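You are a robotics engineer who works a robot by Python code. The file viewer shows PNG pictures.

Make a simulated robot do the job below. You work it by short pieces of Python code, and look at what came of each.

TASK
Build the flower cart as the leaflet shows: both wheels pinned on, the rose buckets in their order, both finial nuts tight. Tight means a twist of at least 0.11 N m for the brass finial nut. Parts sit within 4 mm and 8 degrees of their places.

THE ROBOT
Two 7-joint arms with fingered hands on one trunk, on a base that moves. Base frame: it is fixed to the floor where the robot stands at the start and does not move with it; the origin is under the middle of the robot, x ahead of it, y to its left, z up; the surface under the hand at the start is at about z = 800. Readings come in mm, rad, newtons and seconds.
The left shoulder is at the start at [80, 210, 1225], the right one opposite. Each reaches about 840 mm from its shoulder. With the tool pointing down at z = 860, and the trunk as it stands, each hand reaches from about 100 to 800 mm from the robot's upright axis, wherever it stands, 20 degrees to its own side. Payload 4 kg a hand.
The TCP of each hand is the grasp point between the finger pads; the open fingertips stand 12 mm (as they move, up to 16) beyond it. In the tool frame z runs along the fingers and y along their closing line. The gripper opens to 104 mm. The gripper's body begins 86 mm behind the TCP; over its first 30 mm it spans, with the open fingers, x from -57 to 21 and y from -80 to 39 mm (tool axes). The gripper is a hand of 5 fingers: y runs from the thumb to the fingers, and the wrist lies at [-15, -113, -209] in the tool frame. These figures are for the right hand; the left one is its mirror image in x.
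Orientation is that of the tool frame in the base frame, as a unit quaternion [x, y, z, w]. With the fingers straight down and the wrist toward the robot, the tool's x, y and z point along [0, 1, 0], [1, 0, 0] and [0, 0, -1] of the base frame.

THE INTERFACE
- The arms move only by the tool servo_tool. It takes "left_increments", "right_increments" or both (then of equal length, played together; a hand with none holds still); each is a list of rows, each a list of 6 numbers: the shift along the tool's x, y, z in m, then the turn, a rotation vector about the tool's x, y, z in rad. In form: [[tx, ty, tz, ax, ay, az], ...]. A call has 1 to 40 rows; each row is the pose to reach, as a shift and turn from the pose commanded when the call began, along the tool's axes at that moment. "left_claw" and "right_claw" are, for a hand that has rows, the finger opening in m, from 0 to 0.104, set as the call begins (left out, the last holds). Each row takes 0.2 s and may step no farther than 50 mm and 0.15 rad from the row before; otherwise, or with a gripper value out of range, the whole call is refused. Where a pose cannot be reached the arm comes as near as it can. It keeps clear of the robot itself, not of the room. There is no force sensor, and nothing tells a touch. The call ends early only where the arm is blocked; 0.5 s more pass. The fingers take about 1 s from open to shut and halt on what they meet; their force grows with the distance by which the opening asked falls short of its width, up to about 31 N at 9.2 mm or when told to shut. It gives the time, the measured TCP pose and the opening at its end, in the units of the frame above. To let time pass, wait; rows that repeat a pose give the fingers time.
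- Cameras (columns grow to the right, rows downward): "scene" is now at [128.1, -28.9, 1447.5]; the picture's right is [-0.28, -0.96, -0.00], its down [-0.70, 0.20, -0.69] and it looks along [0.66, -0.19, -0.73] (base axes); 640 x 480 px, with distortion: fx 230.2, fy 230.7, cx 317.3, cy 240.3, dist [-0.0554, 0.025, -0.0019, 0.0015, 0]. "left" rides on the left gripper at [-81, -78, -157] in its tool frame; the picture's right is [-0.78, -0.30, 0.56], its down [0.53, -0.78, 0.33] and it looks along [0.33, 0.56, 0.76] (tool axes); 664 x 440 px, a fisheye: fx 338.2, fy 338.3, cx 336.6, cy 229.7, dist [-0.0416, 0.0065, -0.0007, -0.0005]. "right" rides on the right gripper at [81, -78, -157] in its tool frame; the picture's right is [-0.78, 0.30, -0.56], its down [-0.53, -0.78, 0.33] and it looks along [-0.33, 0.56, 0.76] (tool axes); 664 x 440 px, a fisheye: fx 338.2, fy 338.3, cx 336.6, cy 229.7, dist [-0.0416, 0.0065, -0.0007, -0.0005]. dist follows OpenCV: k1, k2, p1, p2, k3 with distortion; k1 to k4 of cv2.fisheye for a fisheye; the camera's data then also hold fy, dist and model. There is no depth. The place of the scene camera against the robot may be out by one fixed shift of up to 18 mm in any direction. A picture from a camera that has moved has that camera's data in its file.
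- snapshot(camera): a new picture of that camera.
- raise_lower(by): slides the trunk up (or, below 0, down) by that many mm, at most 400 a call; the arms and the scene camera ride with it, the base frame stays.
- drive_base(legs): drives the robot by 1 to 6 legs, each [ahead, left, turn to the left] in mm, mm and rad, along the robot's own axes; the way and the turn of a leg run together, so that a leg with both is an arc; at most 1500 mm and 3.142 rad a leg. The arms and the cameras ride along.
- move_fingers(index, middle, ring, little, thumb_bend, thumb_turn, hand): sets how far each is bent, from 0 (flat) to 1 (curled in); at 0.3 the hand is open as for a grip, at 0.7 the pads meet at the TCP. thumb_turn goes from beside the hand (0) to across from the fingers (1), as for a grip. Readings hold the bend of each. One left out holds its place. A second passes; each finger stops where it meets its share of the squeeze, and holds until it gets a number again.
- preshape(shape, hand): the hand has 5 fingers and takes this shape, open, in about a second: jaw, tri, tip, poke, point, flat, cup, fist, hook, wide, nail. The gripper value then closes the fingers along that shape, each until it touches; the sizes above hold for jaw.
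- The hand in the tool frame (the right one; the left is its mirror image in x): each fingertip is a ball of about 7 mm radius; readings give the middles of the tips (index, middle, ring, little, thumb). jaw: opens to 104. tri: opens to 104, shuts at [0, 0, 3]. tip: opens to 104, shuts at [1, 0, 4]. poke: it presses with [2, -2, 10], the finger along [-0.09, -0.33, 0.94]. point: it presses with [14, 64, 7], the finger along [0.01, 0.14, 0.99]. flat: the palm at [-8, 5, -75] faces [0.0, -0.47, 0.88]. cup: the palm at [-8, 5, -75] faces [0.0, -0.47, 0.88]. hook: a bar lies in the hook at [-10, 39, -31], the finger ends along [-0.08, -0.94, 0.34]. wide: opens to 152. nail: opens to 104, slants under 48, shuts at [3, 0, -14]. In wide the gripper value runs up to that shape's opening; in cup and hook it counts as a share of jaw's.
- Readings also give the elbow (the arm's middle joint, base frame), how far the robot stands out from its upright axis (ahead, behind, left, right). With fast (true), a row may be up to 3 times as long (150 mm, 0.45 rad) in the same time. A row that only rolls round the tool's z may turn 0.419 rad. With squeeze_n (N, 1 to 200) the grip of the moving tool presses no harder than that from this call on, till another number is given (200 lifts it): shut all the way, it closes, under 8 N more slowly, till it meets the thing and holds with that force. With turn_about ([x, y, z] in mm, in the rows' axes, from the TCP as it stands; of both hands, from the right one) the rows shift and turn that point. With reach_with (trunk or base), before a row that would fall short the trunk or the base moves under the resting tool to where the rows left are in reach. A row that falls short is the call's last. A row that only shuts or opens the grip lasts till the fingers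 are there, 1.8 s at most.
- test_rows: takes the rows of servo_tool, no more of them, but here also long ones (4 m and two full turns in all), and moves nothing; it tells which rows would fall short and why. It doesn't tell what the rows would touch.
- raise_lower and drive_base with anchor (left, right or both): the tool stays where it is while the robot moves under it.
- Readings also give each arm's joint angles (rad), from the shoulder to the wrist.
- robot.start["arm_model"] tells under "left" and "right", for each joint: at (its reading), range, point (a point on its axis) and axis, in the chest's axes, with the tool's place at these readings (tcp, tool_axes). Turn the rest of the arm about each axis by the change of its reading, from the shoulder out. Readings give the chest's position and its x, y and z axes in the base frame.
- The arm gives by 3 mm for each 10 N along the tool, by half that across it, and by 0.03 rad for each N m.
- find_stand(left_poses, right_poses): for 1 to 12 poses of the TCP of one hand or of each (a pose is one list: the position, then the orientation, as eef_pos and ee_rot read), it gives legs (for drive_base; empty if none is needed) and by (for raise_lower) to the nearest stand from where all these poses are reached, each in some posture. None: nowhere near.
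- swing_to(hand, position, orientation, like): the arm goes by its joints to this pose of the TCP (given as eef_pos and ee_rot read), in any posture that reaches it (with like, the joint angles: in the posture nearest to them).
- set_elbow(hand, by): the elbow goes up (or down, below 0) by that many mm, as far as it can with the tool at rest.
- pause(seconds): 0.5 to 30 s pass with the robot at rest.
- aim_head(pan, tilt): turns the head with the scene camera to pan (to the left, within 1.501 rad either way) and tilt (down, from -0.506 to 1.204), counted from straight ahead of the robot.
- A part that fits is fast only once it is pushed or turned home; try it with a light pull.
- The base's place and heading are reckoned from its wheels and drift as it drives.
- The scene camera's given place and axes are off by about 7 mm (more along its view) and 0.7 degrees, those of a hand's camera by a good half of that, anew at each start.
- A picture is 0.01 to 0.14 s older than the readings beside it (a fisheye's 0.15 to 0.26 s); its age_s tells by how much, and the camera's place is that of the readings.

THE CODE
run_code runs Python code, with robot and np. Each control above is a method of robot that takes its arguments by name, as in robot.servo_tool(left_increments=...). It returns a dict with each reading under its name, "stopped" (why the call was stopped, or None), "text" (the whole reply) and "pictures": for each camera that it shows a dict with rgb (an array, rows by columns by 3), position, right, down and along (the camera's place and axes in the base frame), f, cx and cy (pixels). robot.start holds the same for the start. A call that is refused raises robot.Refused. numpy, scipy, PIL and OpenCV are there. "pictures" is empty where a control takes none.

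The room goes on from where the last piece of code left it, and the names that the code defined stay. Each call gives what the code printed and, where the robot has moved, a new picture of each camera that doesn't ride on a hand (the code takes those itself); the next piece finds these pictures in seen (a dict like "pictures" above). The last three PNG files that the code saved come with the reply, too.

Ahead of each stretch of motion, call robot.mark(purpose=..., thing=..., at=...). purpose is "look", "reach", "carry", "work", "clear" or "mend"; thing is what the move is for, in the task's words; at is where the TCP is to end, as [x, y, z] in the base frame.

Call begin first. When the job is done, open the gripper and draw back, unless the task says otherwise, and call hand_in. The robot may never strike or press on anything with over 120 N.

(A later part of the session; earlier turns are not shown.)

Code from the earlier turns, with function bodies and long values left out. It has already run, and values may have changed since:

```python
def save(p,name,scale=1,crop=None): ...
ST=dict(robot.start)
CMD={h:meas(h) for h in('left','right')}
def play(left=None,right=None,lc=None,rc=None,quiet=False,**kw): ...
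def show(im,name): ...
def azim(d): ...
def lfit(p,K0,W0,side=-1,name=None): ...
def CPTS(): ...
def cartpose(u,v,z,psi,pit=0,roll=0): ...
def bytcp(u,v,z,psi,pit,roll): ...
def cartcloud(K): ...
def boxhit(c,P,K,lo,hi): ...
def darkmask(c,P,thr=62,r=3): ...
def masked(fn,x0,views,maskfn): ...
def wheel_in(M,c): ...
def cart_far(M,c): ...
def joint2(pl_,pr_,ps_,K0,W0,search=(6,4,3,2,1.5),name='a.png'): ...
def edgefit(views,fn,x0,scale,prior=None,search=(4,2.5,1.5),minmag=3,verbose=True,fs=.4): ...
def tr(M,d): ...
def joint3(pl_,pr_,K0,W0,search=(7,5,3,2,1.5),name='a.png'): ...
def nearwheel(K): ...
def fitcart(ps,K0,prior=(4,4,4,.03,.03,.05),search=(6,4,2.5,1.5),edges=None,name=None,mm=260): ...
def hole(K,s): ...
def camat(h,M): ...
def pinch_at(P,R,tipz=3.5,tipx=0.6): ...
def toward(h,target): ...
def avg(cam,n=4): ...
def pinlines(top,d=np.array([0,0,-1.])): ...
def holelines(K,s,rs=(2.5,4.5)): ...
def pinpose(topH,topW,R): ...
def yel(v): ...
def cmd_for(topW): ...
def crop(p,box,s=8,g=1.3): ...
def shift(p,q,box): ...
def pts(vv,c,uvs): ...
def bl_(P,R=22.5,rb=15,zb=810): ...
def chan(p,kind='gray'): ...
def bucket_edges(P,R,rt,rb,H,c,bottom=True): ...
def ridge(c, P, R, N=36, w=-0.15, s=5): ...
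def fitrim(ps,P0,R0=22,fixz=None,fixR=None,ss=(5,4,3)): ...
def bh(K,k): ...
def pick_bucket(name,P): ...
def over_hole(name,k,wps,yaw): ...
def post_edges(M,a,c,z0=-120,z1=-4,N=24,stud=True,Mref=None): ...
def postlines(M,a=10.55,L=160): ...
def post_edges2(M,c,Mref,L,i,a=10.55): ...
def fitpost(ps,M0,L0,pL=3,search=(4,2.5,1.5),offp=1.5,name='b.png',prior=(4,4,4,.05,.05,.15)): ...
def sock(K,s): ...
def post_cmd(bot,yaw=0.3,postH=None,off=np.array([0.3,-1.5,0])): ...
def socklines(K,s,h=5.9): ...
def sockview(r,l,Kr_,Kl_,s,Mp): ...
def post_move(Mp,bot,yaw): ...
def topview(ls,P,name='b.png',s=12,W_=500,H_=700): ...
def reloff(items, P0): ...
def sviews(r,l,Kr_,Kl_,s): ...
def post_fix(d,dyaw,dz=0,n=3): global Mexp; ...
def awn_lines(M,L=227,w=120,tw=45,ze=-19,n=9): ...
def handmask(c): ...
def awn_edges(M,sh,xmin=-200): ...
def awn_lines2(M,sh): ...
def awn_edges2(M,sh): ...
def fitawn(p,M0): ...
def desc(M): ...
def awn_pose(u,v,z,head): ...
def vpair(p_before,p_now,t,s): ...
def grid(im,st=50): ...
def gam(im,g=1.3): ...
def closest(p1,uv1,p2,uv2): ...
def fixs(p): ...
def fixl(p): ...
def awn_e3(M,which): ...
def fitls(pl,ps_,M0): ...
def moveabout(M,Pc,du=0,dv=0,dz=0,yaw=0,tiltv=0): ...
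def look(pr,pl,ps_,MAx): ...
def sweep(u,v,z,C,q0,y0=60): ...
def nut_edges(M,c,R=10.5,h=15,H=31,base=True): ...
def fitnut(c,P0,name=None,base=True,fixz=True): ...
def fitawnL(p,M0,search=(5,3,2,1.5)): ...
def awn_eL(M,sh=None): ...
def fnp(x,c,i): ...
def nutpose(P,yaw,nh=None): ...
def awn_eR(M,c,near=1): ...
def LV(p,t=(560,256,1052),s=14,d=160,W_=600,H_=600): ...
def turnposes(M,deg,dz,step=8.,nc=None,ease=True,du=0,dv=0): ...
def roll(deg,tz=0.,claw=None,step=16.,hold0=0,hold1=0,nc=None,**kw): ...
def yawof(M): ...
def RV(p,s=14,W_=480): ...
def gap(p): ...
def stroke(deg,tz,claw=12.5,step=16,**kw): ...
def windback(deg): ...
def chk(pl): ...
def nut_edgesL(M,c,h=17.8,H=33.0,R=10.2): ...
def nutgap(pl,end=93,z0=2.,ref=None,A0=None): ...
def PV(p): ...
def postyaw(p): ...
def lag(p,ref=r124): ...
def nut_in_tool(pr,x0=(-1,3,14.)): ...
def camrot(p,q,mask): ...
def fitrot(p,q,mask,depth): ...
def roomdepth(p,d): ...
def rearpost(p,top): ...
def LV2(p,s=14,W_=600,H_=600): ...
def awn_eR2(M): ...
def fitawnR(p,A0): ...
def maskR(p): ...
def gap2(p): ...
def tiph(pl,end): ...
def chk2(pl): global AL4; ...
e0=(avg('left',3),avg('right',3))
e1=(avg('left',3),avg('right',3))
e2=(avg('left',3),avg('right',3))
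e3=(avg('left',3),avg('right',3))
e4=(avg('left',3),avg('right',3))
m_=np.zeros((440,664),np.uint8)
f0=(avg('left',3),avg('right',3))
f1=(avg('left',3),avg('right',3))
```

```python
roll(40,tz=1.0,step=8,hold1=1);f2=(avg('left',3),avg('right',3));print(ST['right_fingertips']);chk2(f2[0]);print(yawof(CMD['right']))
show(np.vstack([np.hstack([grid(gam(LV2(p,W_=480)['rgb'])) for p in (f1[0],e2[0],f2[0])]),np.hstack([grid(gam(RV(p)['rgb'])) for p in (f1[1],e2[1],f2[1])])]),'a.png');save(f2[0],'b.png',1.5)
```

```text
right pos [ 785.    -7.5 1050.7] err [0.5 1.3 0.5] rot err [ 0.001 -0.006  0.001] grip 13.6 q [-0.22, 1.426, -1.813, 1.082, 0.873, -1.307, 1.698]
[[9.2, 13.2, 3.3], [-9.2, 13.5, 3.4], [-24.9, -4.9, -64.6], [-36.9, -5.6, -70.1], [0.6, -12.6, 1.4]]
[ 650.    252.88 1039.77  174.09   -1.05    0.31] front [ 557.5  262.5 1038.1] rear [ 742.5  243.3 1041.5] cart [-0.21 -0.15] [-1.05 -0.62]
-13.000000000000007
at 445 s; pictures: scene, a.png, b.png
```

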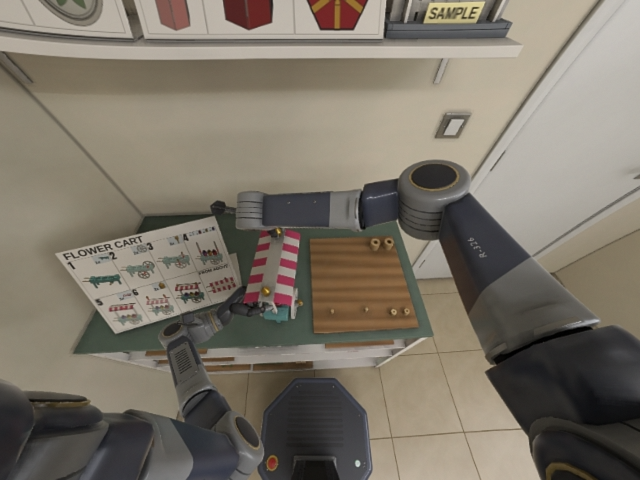

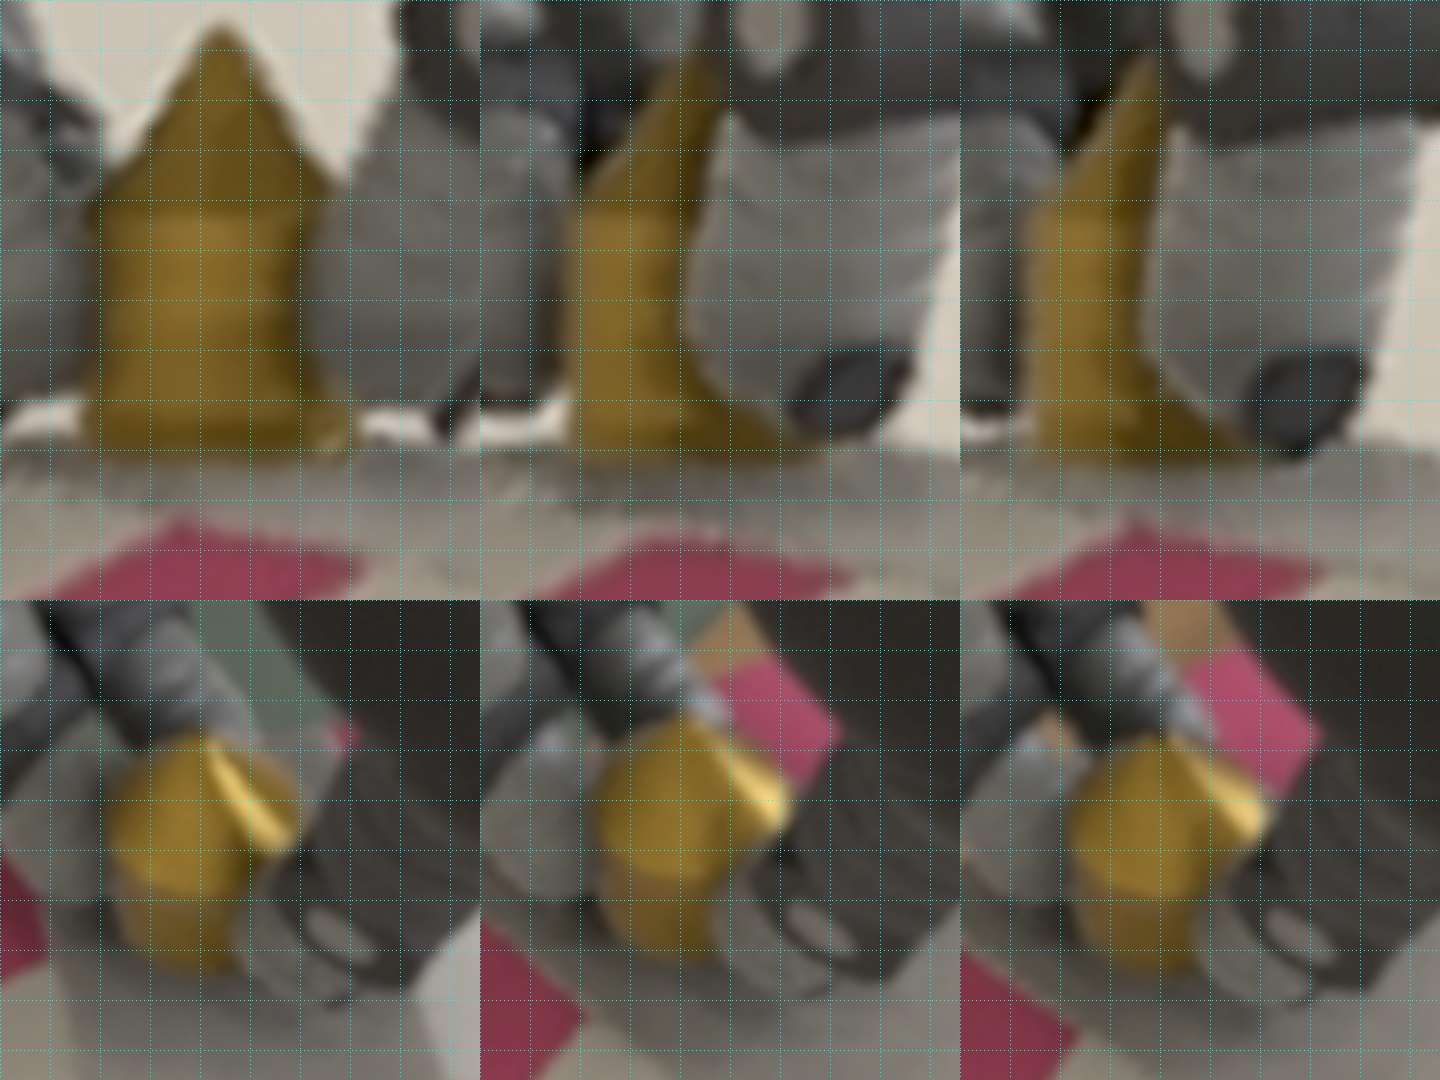

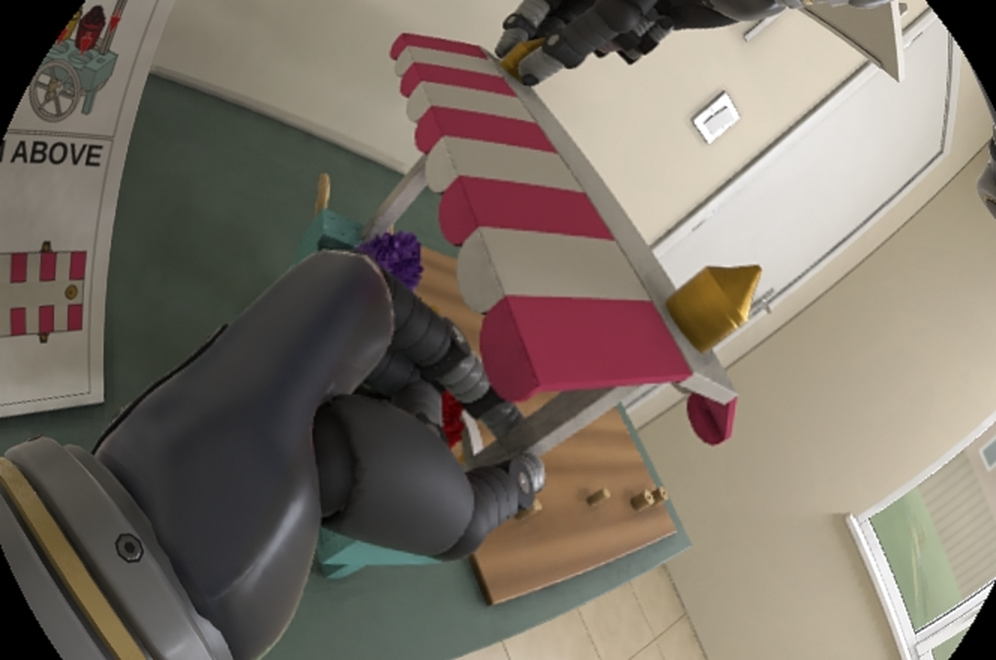

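```python
roll(40,tz=0.,step=9,hold1=1);f3=(avg('left',3),avg('right',3));print(ST['right_fingertips']);chk2(f3[0])
show(np.vstack([np.hstack([grid(gam(LV2(p,W_=480)['rgb'])) for p in (f2[0],e3[0],f3[0])]),np.hstack([grid(gam(RV(p)['rgb'])) for p in (f2[1],e3[1],f3[1])])]),'a.png')
```

```text
right pos [ 787.1   -5.5 1050.9] err [0.6 2.1 0.7] rot err [-0.004 -0.003  0.001] grip 13.5 q [-0.552, 1.37, -1.677, 0.525, 0.969, -1.621, 2.028]
[[7.7, 12.5, 4.0], [-9.1, 13.2, 3.0], [-24.9, -4.9, -64.6], [-36.9, -5.6, -70.1], [0.0, -12.1, 1.8]]
[ 650.62  253.52 1039.48  174.5    -0.83    0.49] front [ 558.1  262.4 1038.1] rear [ 743.2  244.6 1040.8] cart [0.   0.27] [-2.21 -0.41]
at 446 s; pictures: scene, a.png
```

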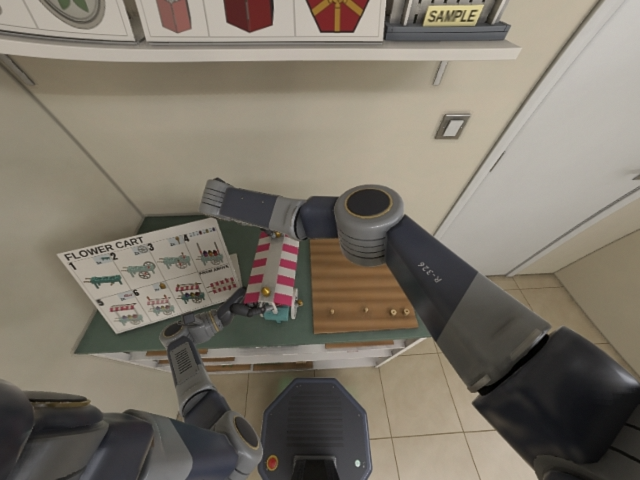

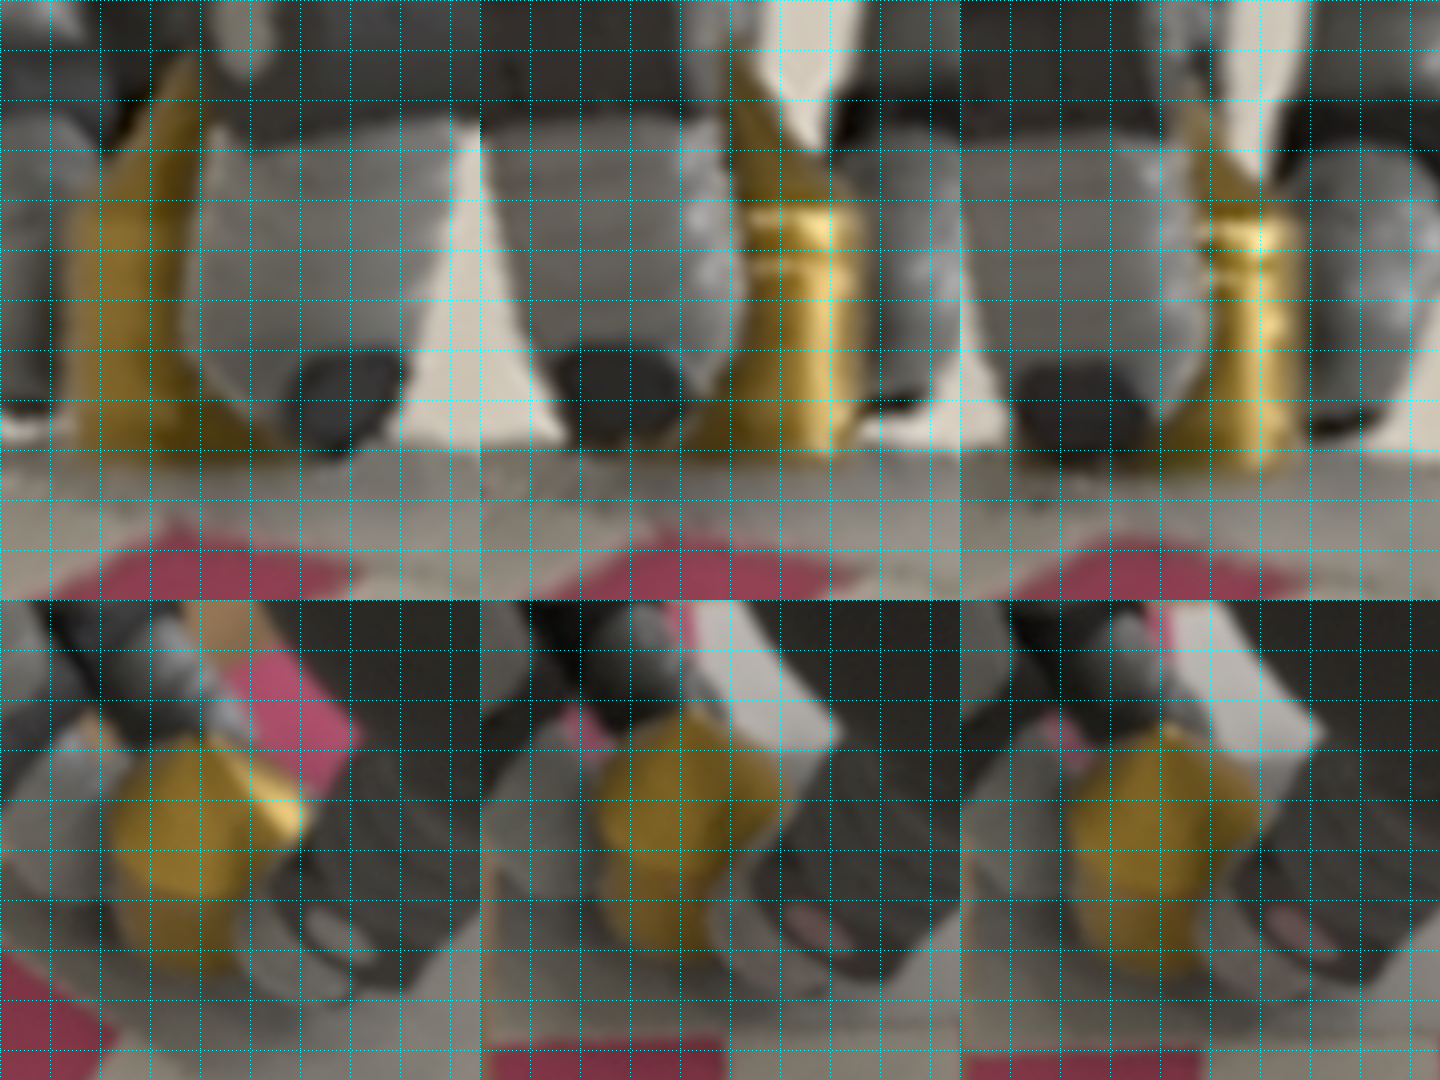

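```python
roll(-160,tz=-0.6,claw=32,hold0=1,step=20,hold1=1);g0=(avg('left',3),avg('right',3));print(tiph(g0[0],-93))
roll(75,tz=0.6,claw=8.5,hold0=2,step=9,hold1=1);g1=(avg('left',3),avg('right',3));print(ST['right_fingertips']);chk2(g1[0]);print(tiph(g1[0],-93),yawof(CMD['right']))
show(np.vstack([np.hstack([grid(gam(LV2(p,W_=480)['rgb'])) for p in (g0[0],f1[0],g1[0])]),np.hstack([grid(gam(RV(p)['rgb'])) for p in (g0[1],f1[1],g1[1])])]),'a.png');save(g1[0],'b.png',1.5)
```

```text
right pos [ 787.1  -13.6 1051.5] err [0.3 0.9 0.7] rot err [0.004 0.002 0.002] grip 33.1 q [-0.169, 1.307, -1.398, 0.457, 1.951, -1.272, -1.44]
(np.float64(28.71), array([173.99,  -0.75,   0.23]))
right pos [ 783.3  -10.7 1049.6] err [-0.5  0.7 -0.6] rot err [-0.001 -0.004  0.004] grip 14.0 q [0.031, 1.463, -1.887, 1.236, 1.03, -0.759, 0.925]
[[9.1, 12.4, 2.6], [-10.3, 14.2, 2.5], [-24.4, -4.9, -66.1], [-37.2, -5.0, -70.2], [-1.2, -12.0, 2.1]]
[ 650.5   250.99 1039.42  173.59   -0.86   -0.11] front [ 558.1  261.4 1038. ] rear [ 742.9  240.6 1040.8] cart [-0.37 -0.16] [-0.39  0.24]
(np.float64(29.5), array([173.58,  -0.86,  -0.11])) 31.999999999999982
at 454 s; pictures: scene, a.png, b.png
```

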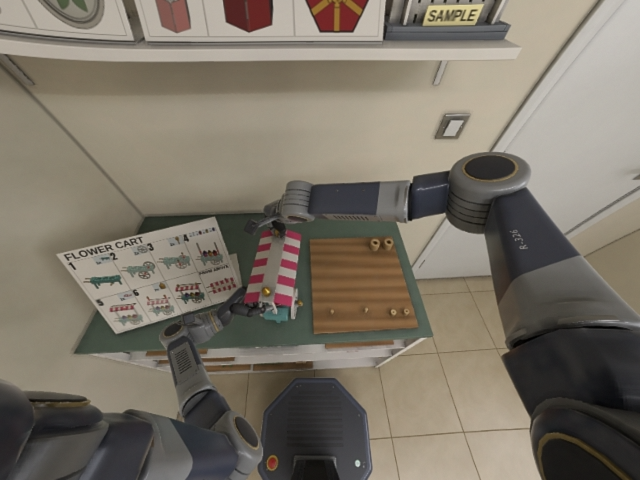

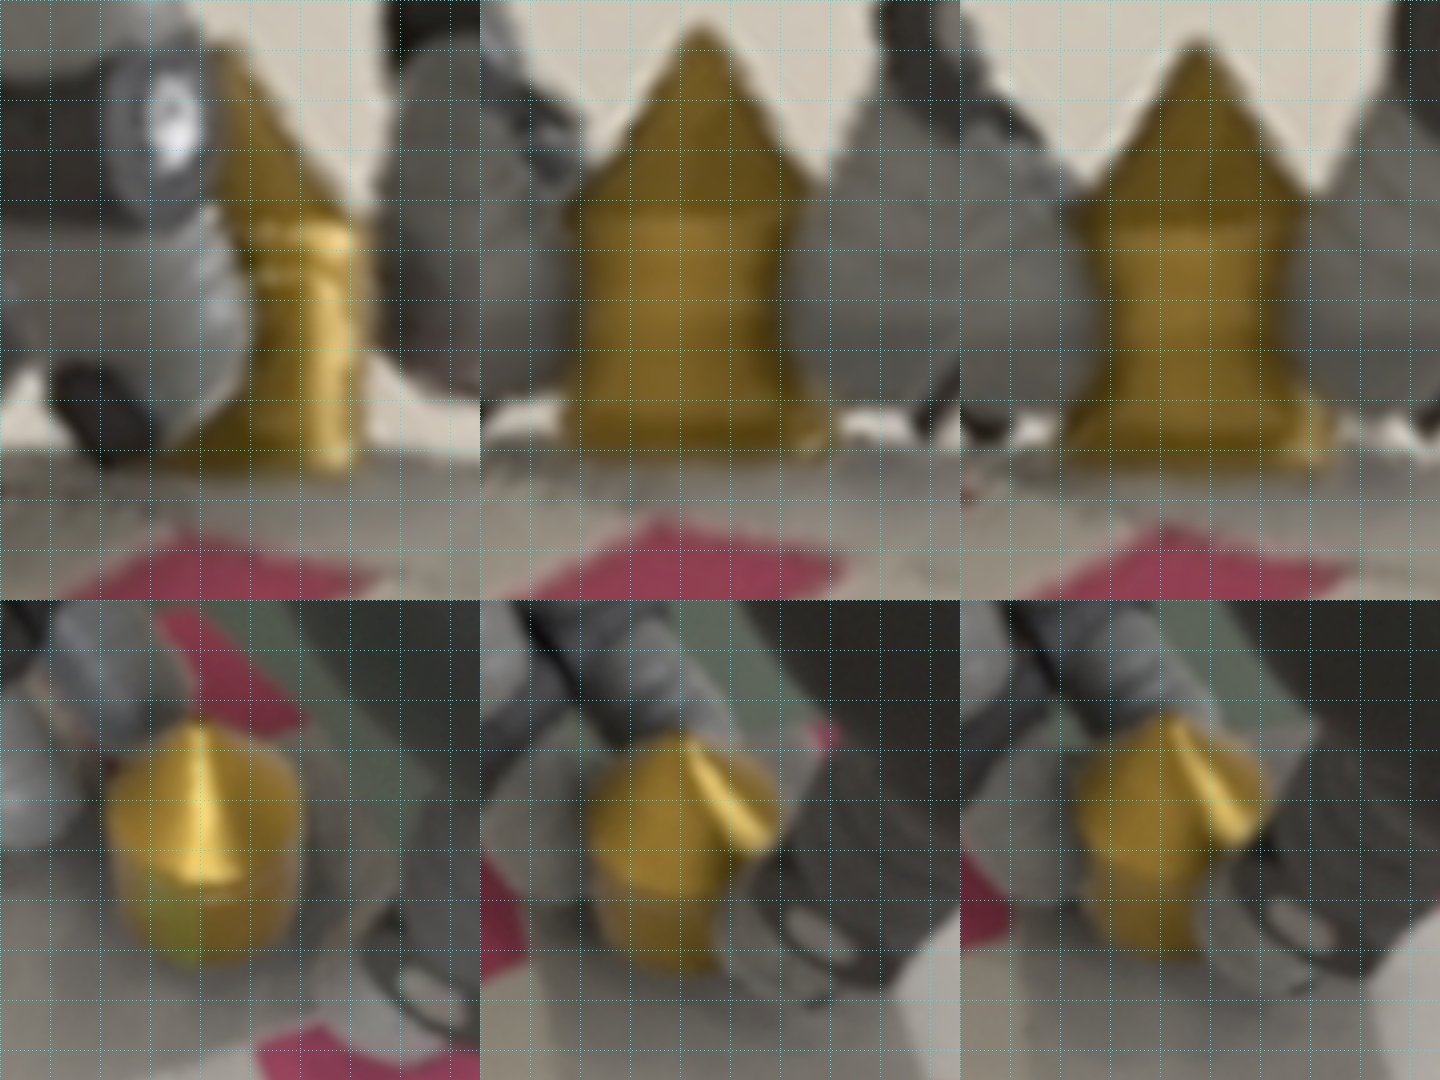

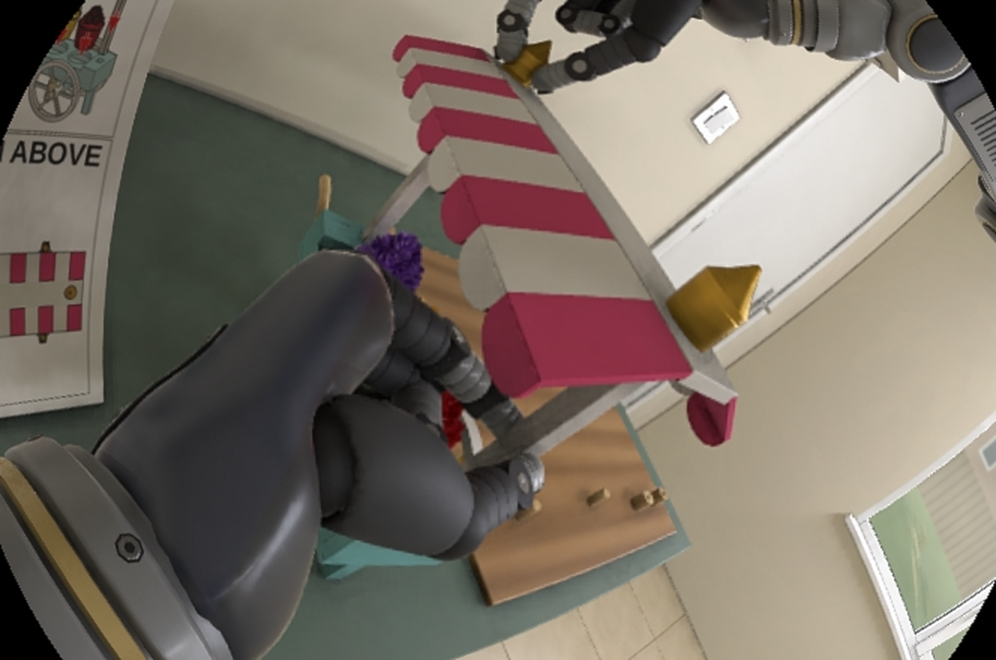

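```python
roll(35,step=7,hold1=1);g2=(avg('left',3),avg('right',3));print(ST['right_fingertips']);chk2(g2[0]);print(yawof(CMD['right']))
show(np.vstack([np.hstack([grid(gam(LV2(p,W_=480)['rgb'])) for p in (g1[0],e2[0],g2[0])]),np.hstack([grid(gam(RV(p)['rgb'])) for p in (g1[1],e2[1],g2[1])])]),'a.png');save(g2[0],'b.png',1.5)
```

```text
right pos [ 783.3   -8.9 1051.9] err [-0.8  0.4  1.7] rot err [-0.004 -0.008 -0.   ] grip 14.0 q [-0.161, 1.452, -1.862, 1.152, 0.883, -1.185, 1.588]
[[9.1, 12.4, 2.6], [-10.9, 14.1, 4.6], [-24.4, -4.9, -66.1], [-37.2, -5.0, -70.2], [-1.8, -12.8, 1.8]]
[ 650.42  251.32 1039.33  173.61   -0.8    -0.06] front [ 558.   261.7 1038. ] rear [ 742.8  241.  1040.6] cart [-0.23  0.11] [-0.47  0.27]
-3.0000000000000098
at 455 s; pictures: scene, a.png, b.png
```

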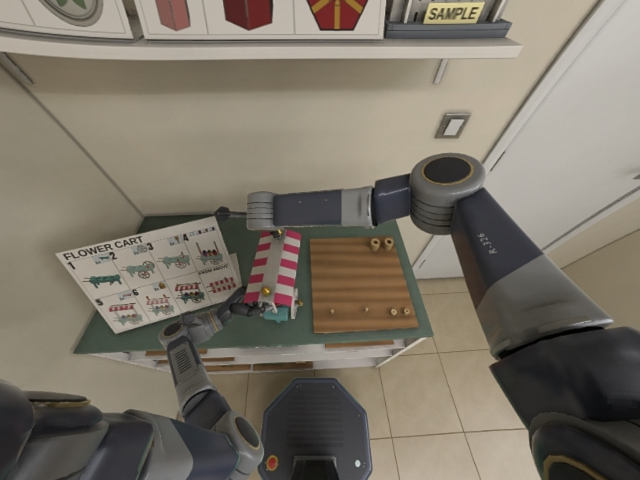

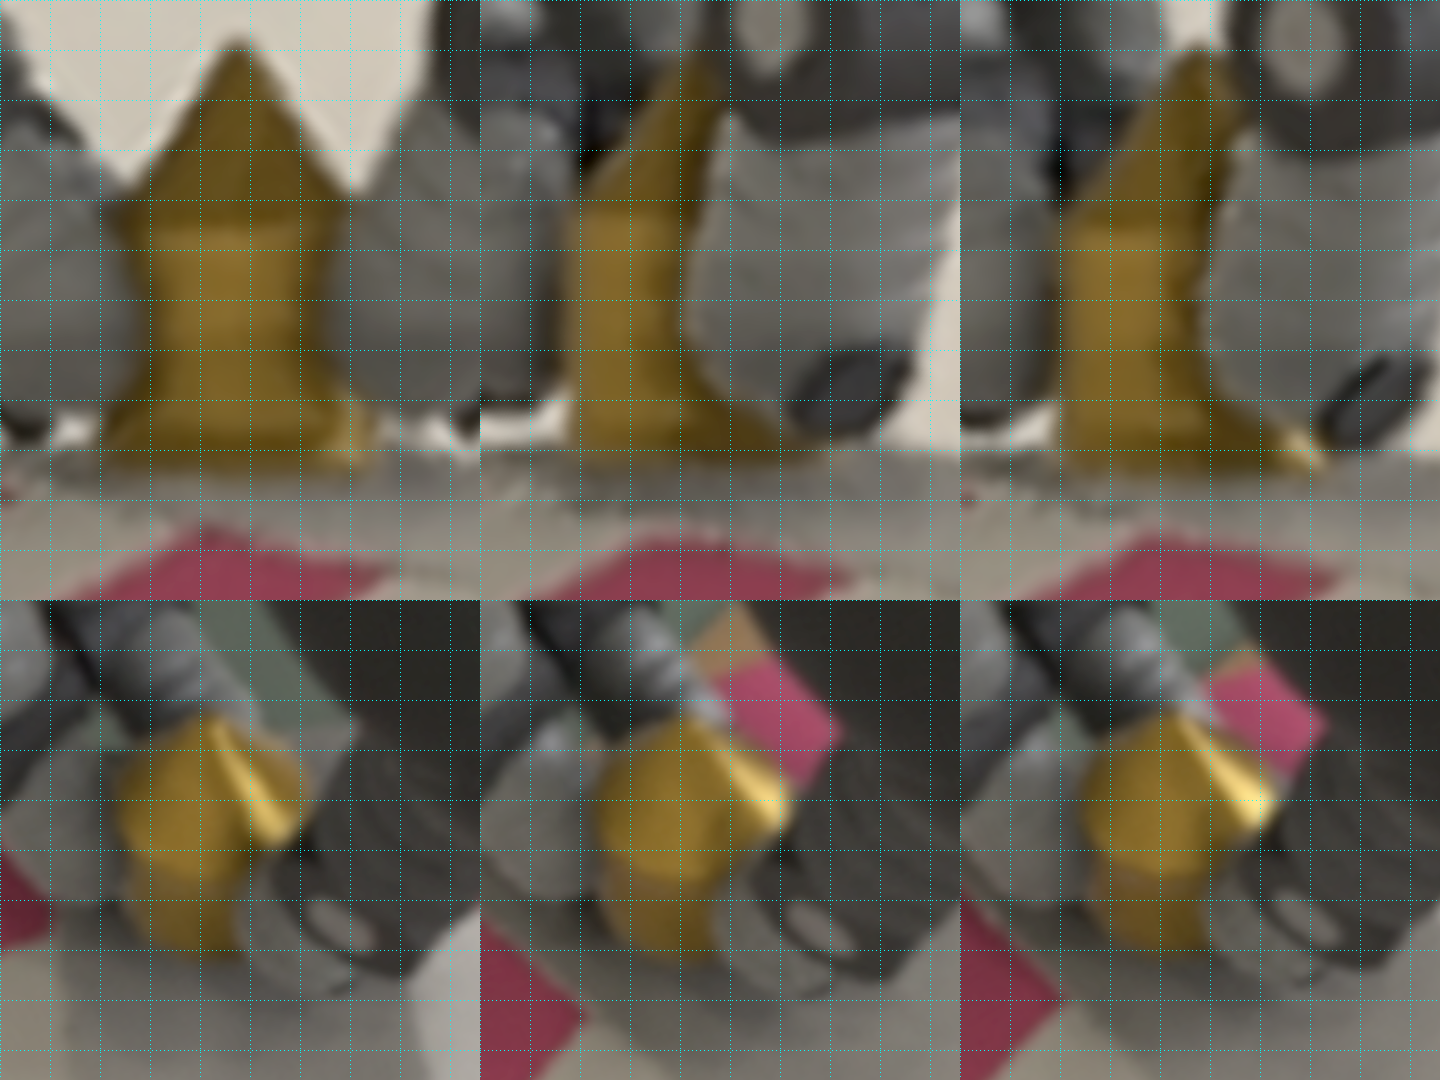

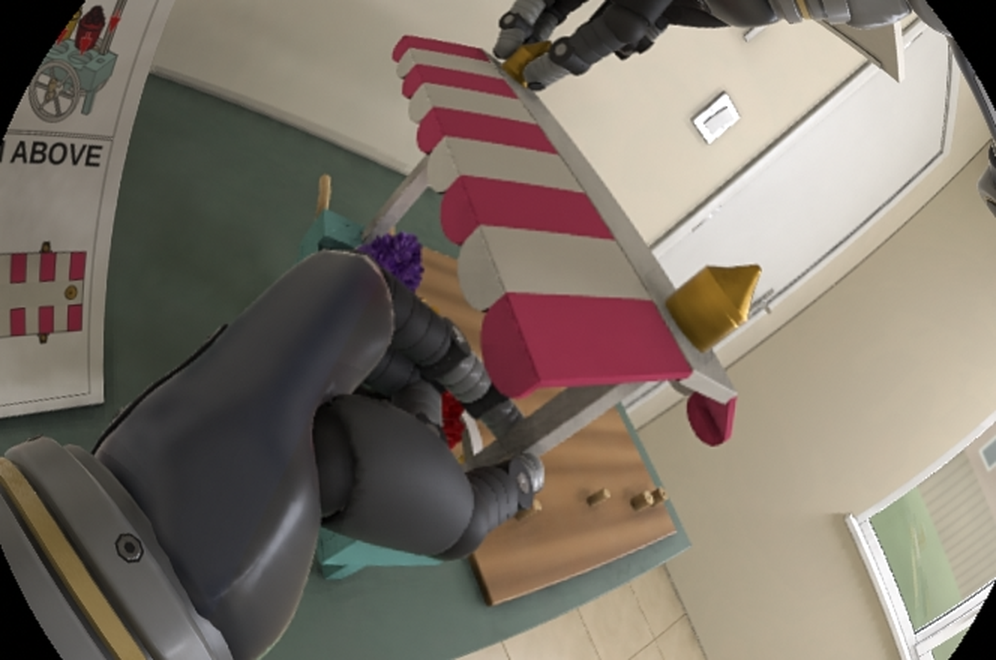

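```python
roll(40,step=7,hold1=1);g3=(avg('left',3),avg('right',4));print(ST['right_fingertips']);chk2(g3[0]);print(yawof(CMD['right']))
show(np.vstack([np.hstack([grid(gam(LV2(p,W_=480)['rgb'])) for p in (g2[0],e3[0],g3[0])]),np.hstack([grid(gam(RV(p)['rgb'])) for p in (g2[1],e3[1],g3[1])])]),'a.png');save(g3[0],'b.png',1.5);save(g3[1],'c.png',1.5)
```

```text
right pos [ 785.4   -7.6 1051. ] err [-0.5  0.1  0.8] rot err [-0.004 -0.001 -0.002] grip 14.0 q [-0.457, 1.407, -1.772, 0.714, 1.0, -1.555, 1.981]
[[9.1, 12.4, 2.6], [-9.0, 15.6, 3.8], [-24.4, -4.9, -66.1], [-37.2, -5.0, -70.2], [-2.7, -11.2, 1.9]]
[ 650.04  251.91 1039.51  173.79   -0.96   -0.02] front [ 557.6  262.  1038. ] rear [ 742.5  241.8 1041.1] cart [-0.14  0.11] [-0.42 -0.17]
-43.000000000000014
at 457 s; pictures: scene, a.png, b.png, c.png
```

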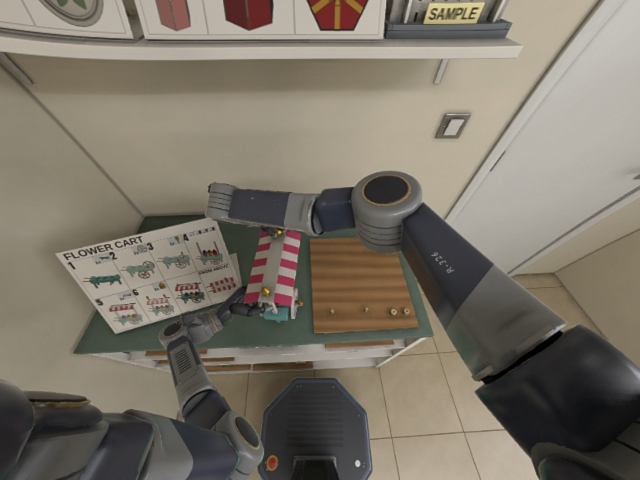

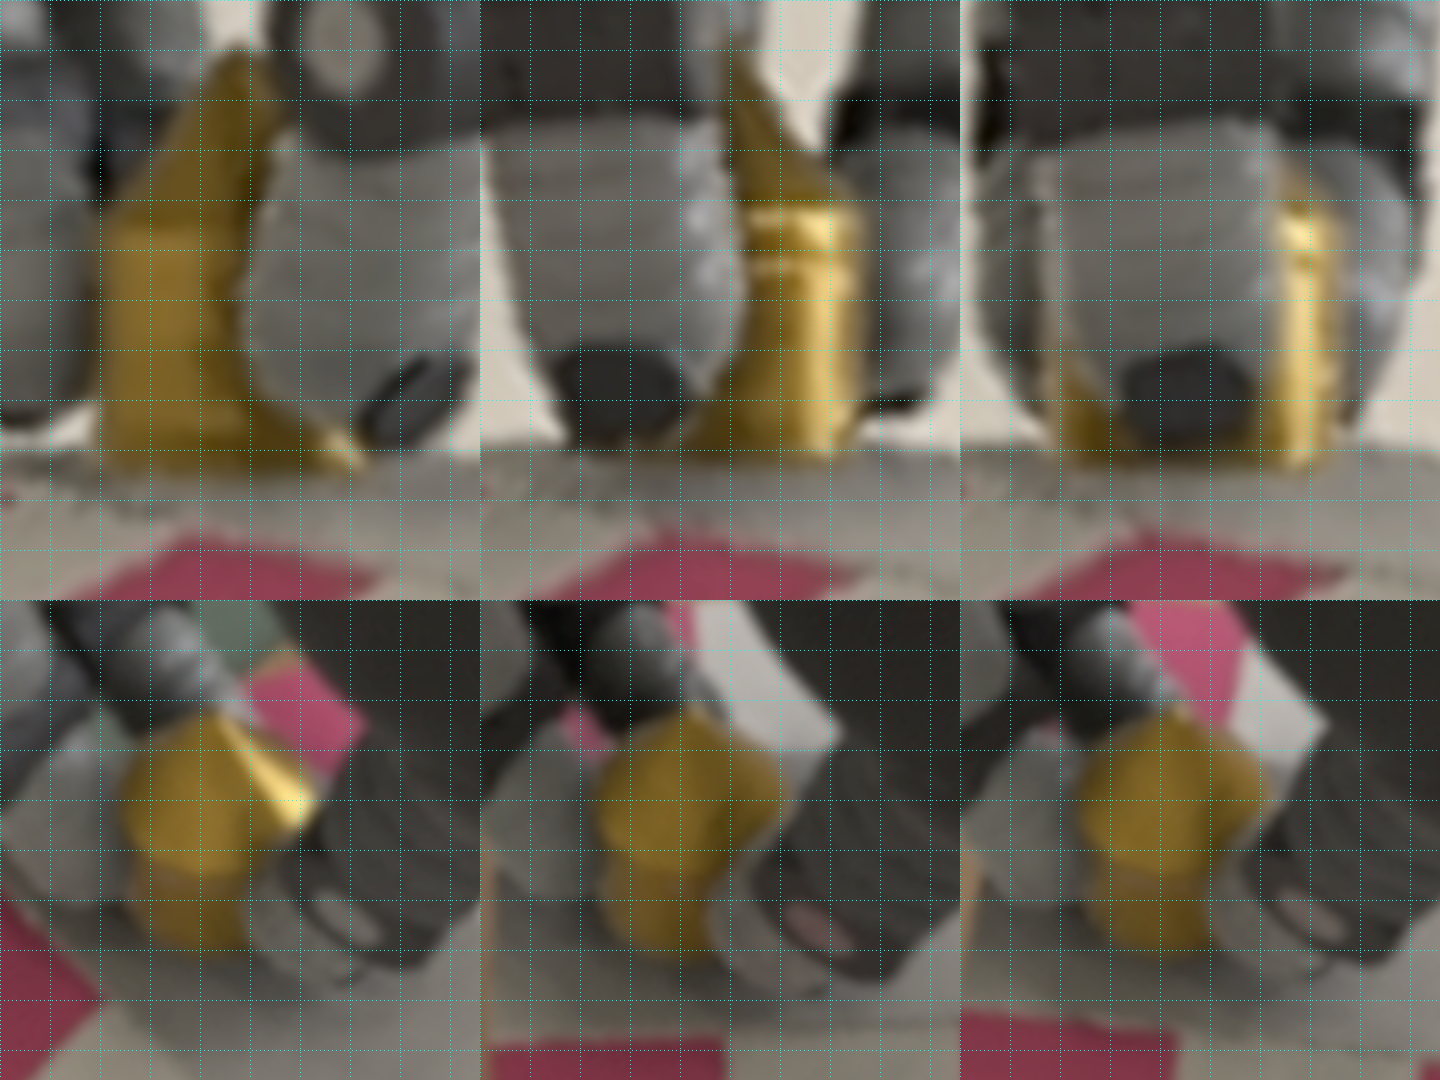

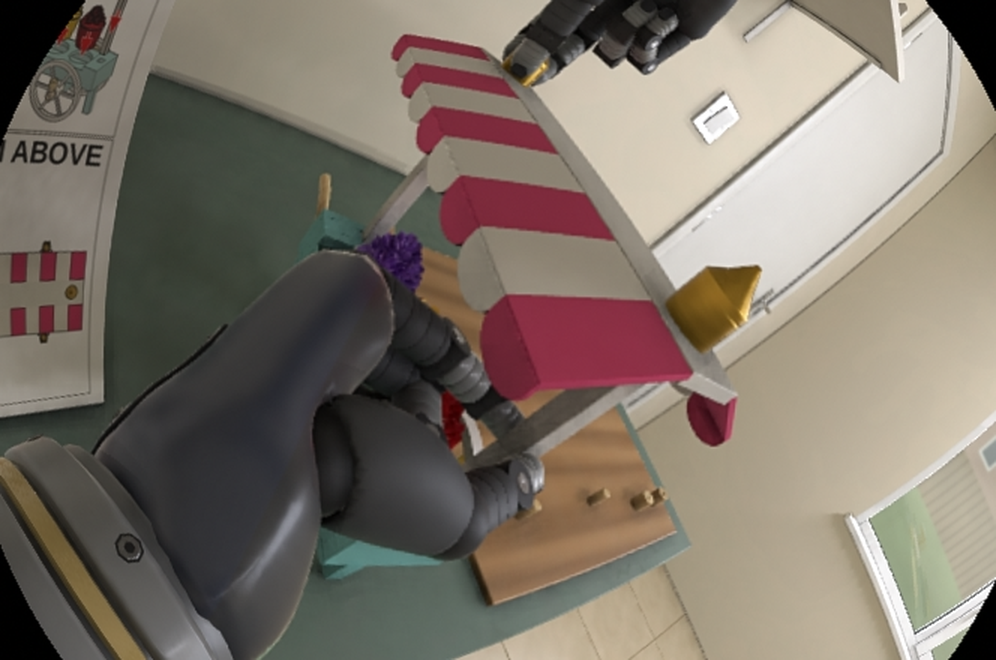

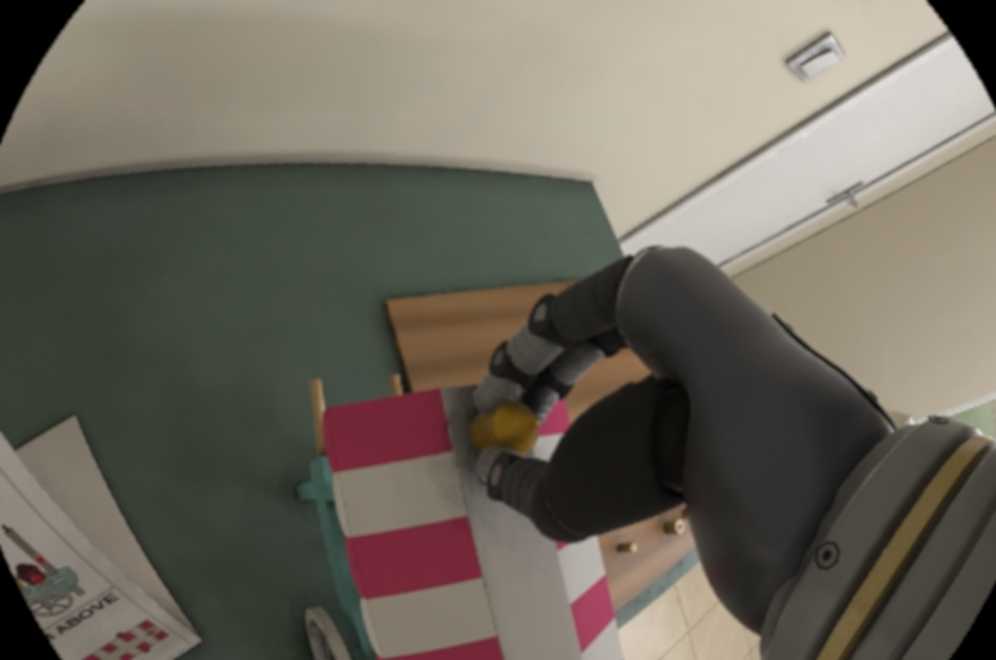

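```python
play(right=[CMD['right']]*2,rc=32,quiet=True);g4=(avg('left',3),avg('right',4))
m_=np.zeros((440,664),np.uint8);m_[265:432,22:145]=1;m_[15:150,370:620]=1;m_[175:250,240:330]=1;m_[150:175,380:415]=1;m_[390:435,415:480]=1
print('right cam turn on release',fitrot(g3[1],g4[1],m_,roomdepth))
chk2(g4[0])
```

```text
right cam turn on release (array([ 7.04, -1.24, -4.75]), array([-0.56, -0.41,  0.56]), 86, np.float64(0.061))
[ 650.68  251.49 1039.28  173.77   -0.76    0.  ] front [ 558.2  261.6 1038. ] rear [ 743.1  241.4 1040.5] cart [-0.18  0.22] [-0.38  0.35]
at 459 s; pictures: scene
```

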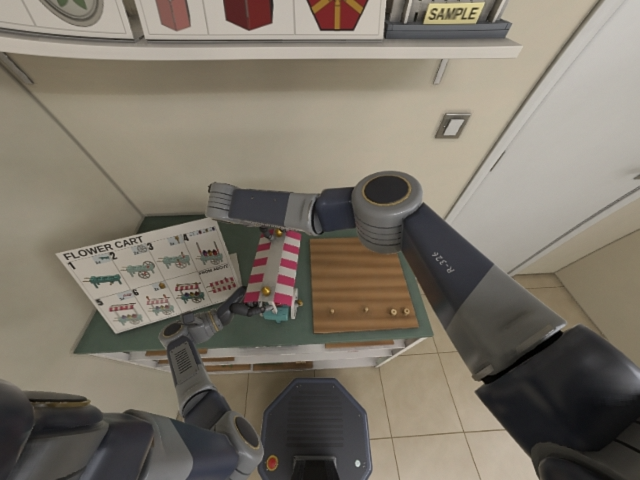

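```python
roll(-125,tz=-0.5,step=20,hold1=1);h0=(avg('left',3),avg('right',3))
x,_=nut_in_tool(h0[1]);print(x,tiph(h0[0],-93))
play(right=[CMD['right']]*2,rc=8.5,quiet=True);h1=(avg('left',3),avg('right',3));print(ST['right_fingertips'])
roll(42,tz=1.0,step=6,hold1=1);h2=(avg('left',3),avg('right',4));print(ST['right_fingertips']);chk2(h2[0]);print(yawof(CMD['right']))
show(np.vstack([np.hstack([grid(gam(LV2(p,W_=480)['rgb'])) for p in (h0[0],h1[0],h2[0])]),np.hstack([grid(gam(RV(p)['rgb'])) for p in (h0[1],h1[1],h2[1])])]),'a.png');save(h2[0],'b.png',1.5);save(h2[1],'c.png',1.5)
```

```text
right pos [ 785.   -13.1 1051.6] err [-0.3  0.9  0.9] rot err [-0.002 -0.001  0.003] grip 31.9 q [0.044, 1.33, -1.609, 0.89, 1.861, -0.887, -0.81]
n 53 med 0.62 in 0.47
[-0.384  2.591] (np.float64(29.57), array([173.84,  -0.71,  -0.09]))
[[8.6, 11.6, 2.4], [-7.9, 14.5, 3.8], [-25.0, -6.9, -61.7], [-35.8, -8.5, -68.1], [0.0, -13.0, 1.4]]
right pos [ 783.5  -12.  1050.1] err [-0.3 -0.1  0.4] rot err [ 0.002 -0.001  0.005] grip 12.9 q [0.04, 1.511, -1.957, 1.215, 1.213, -0.632, 0.71]
[[9.3, 10.2, 3.3], [-8.7, 14.8, 3.1], [-24.4, -3.7, -66.0], [-36.5, -6.1, -70.9], [-2.3, -12.5, 2.7]]
[ 650.87  250.77 1039.73  173.19   -0.75    0.13] front [ 558.5  261.8 1038.5] rear [ 743.2  239.7 1040.9] cart [-0.28 -0.08] [1.77 0.5 ]
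40.00000000000002
at 465 s; pictures: scene, a.png, b.png, c.png
```

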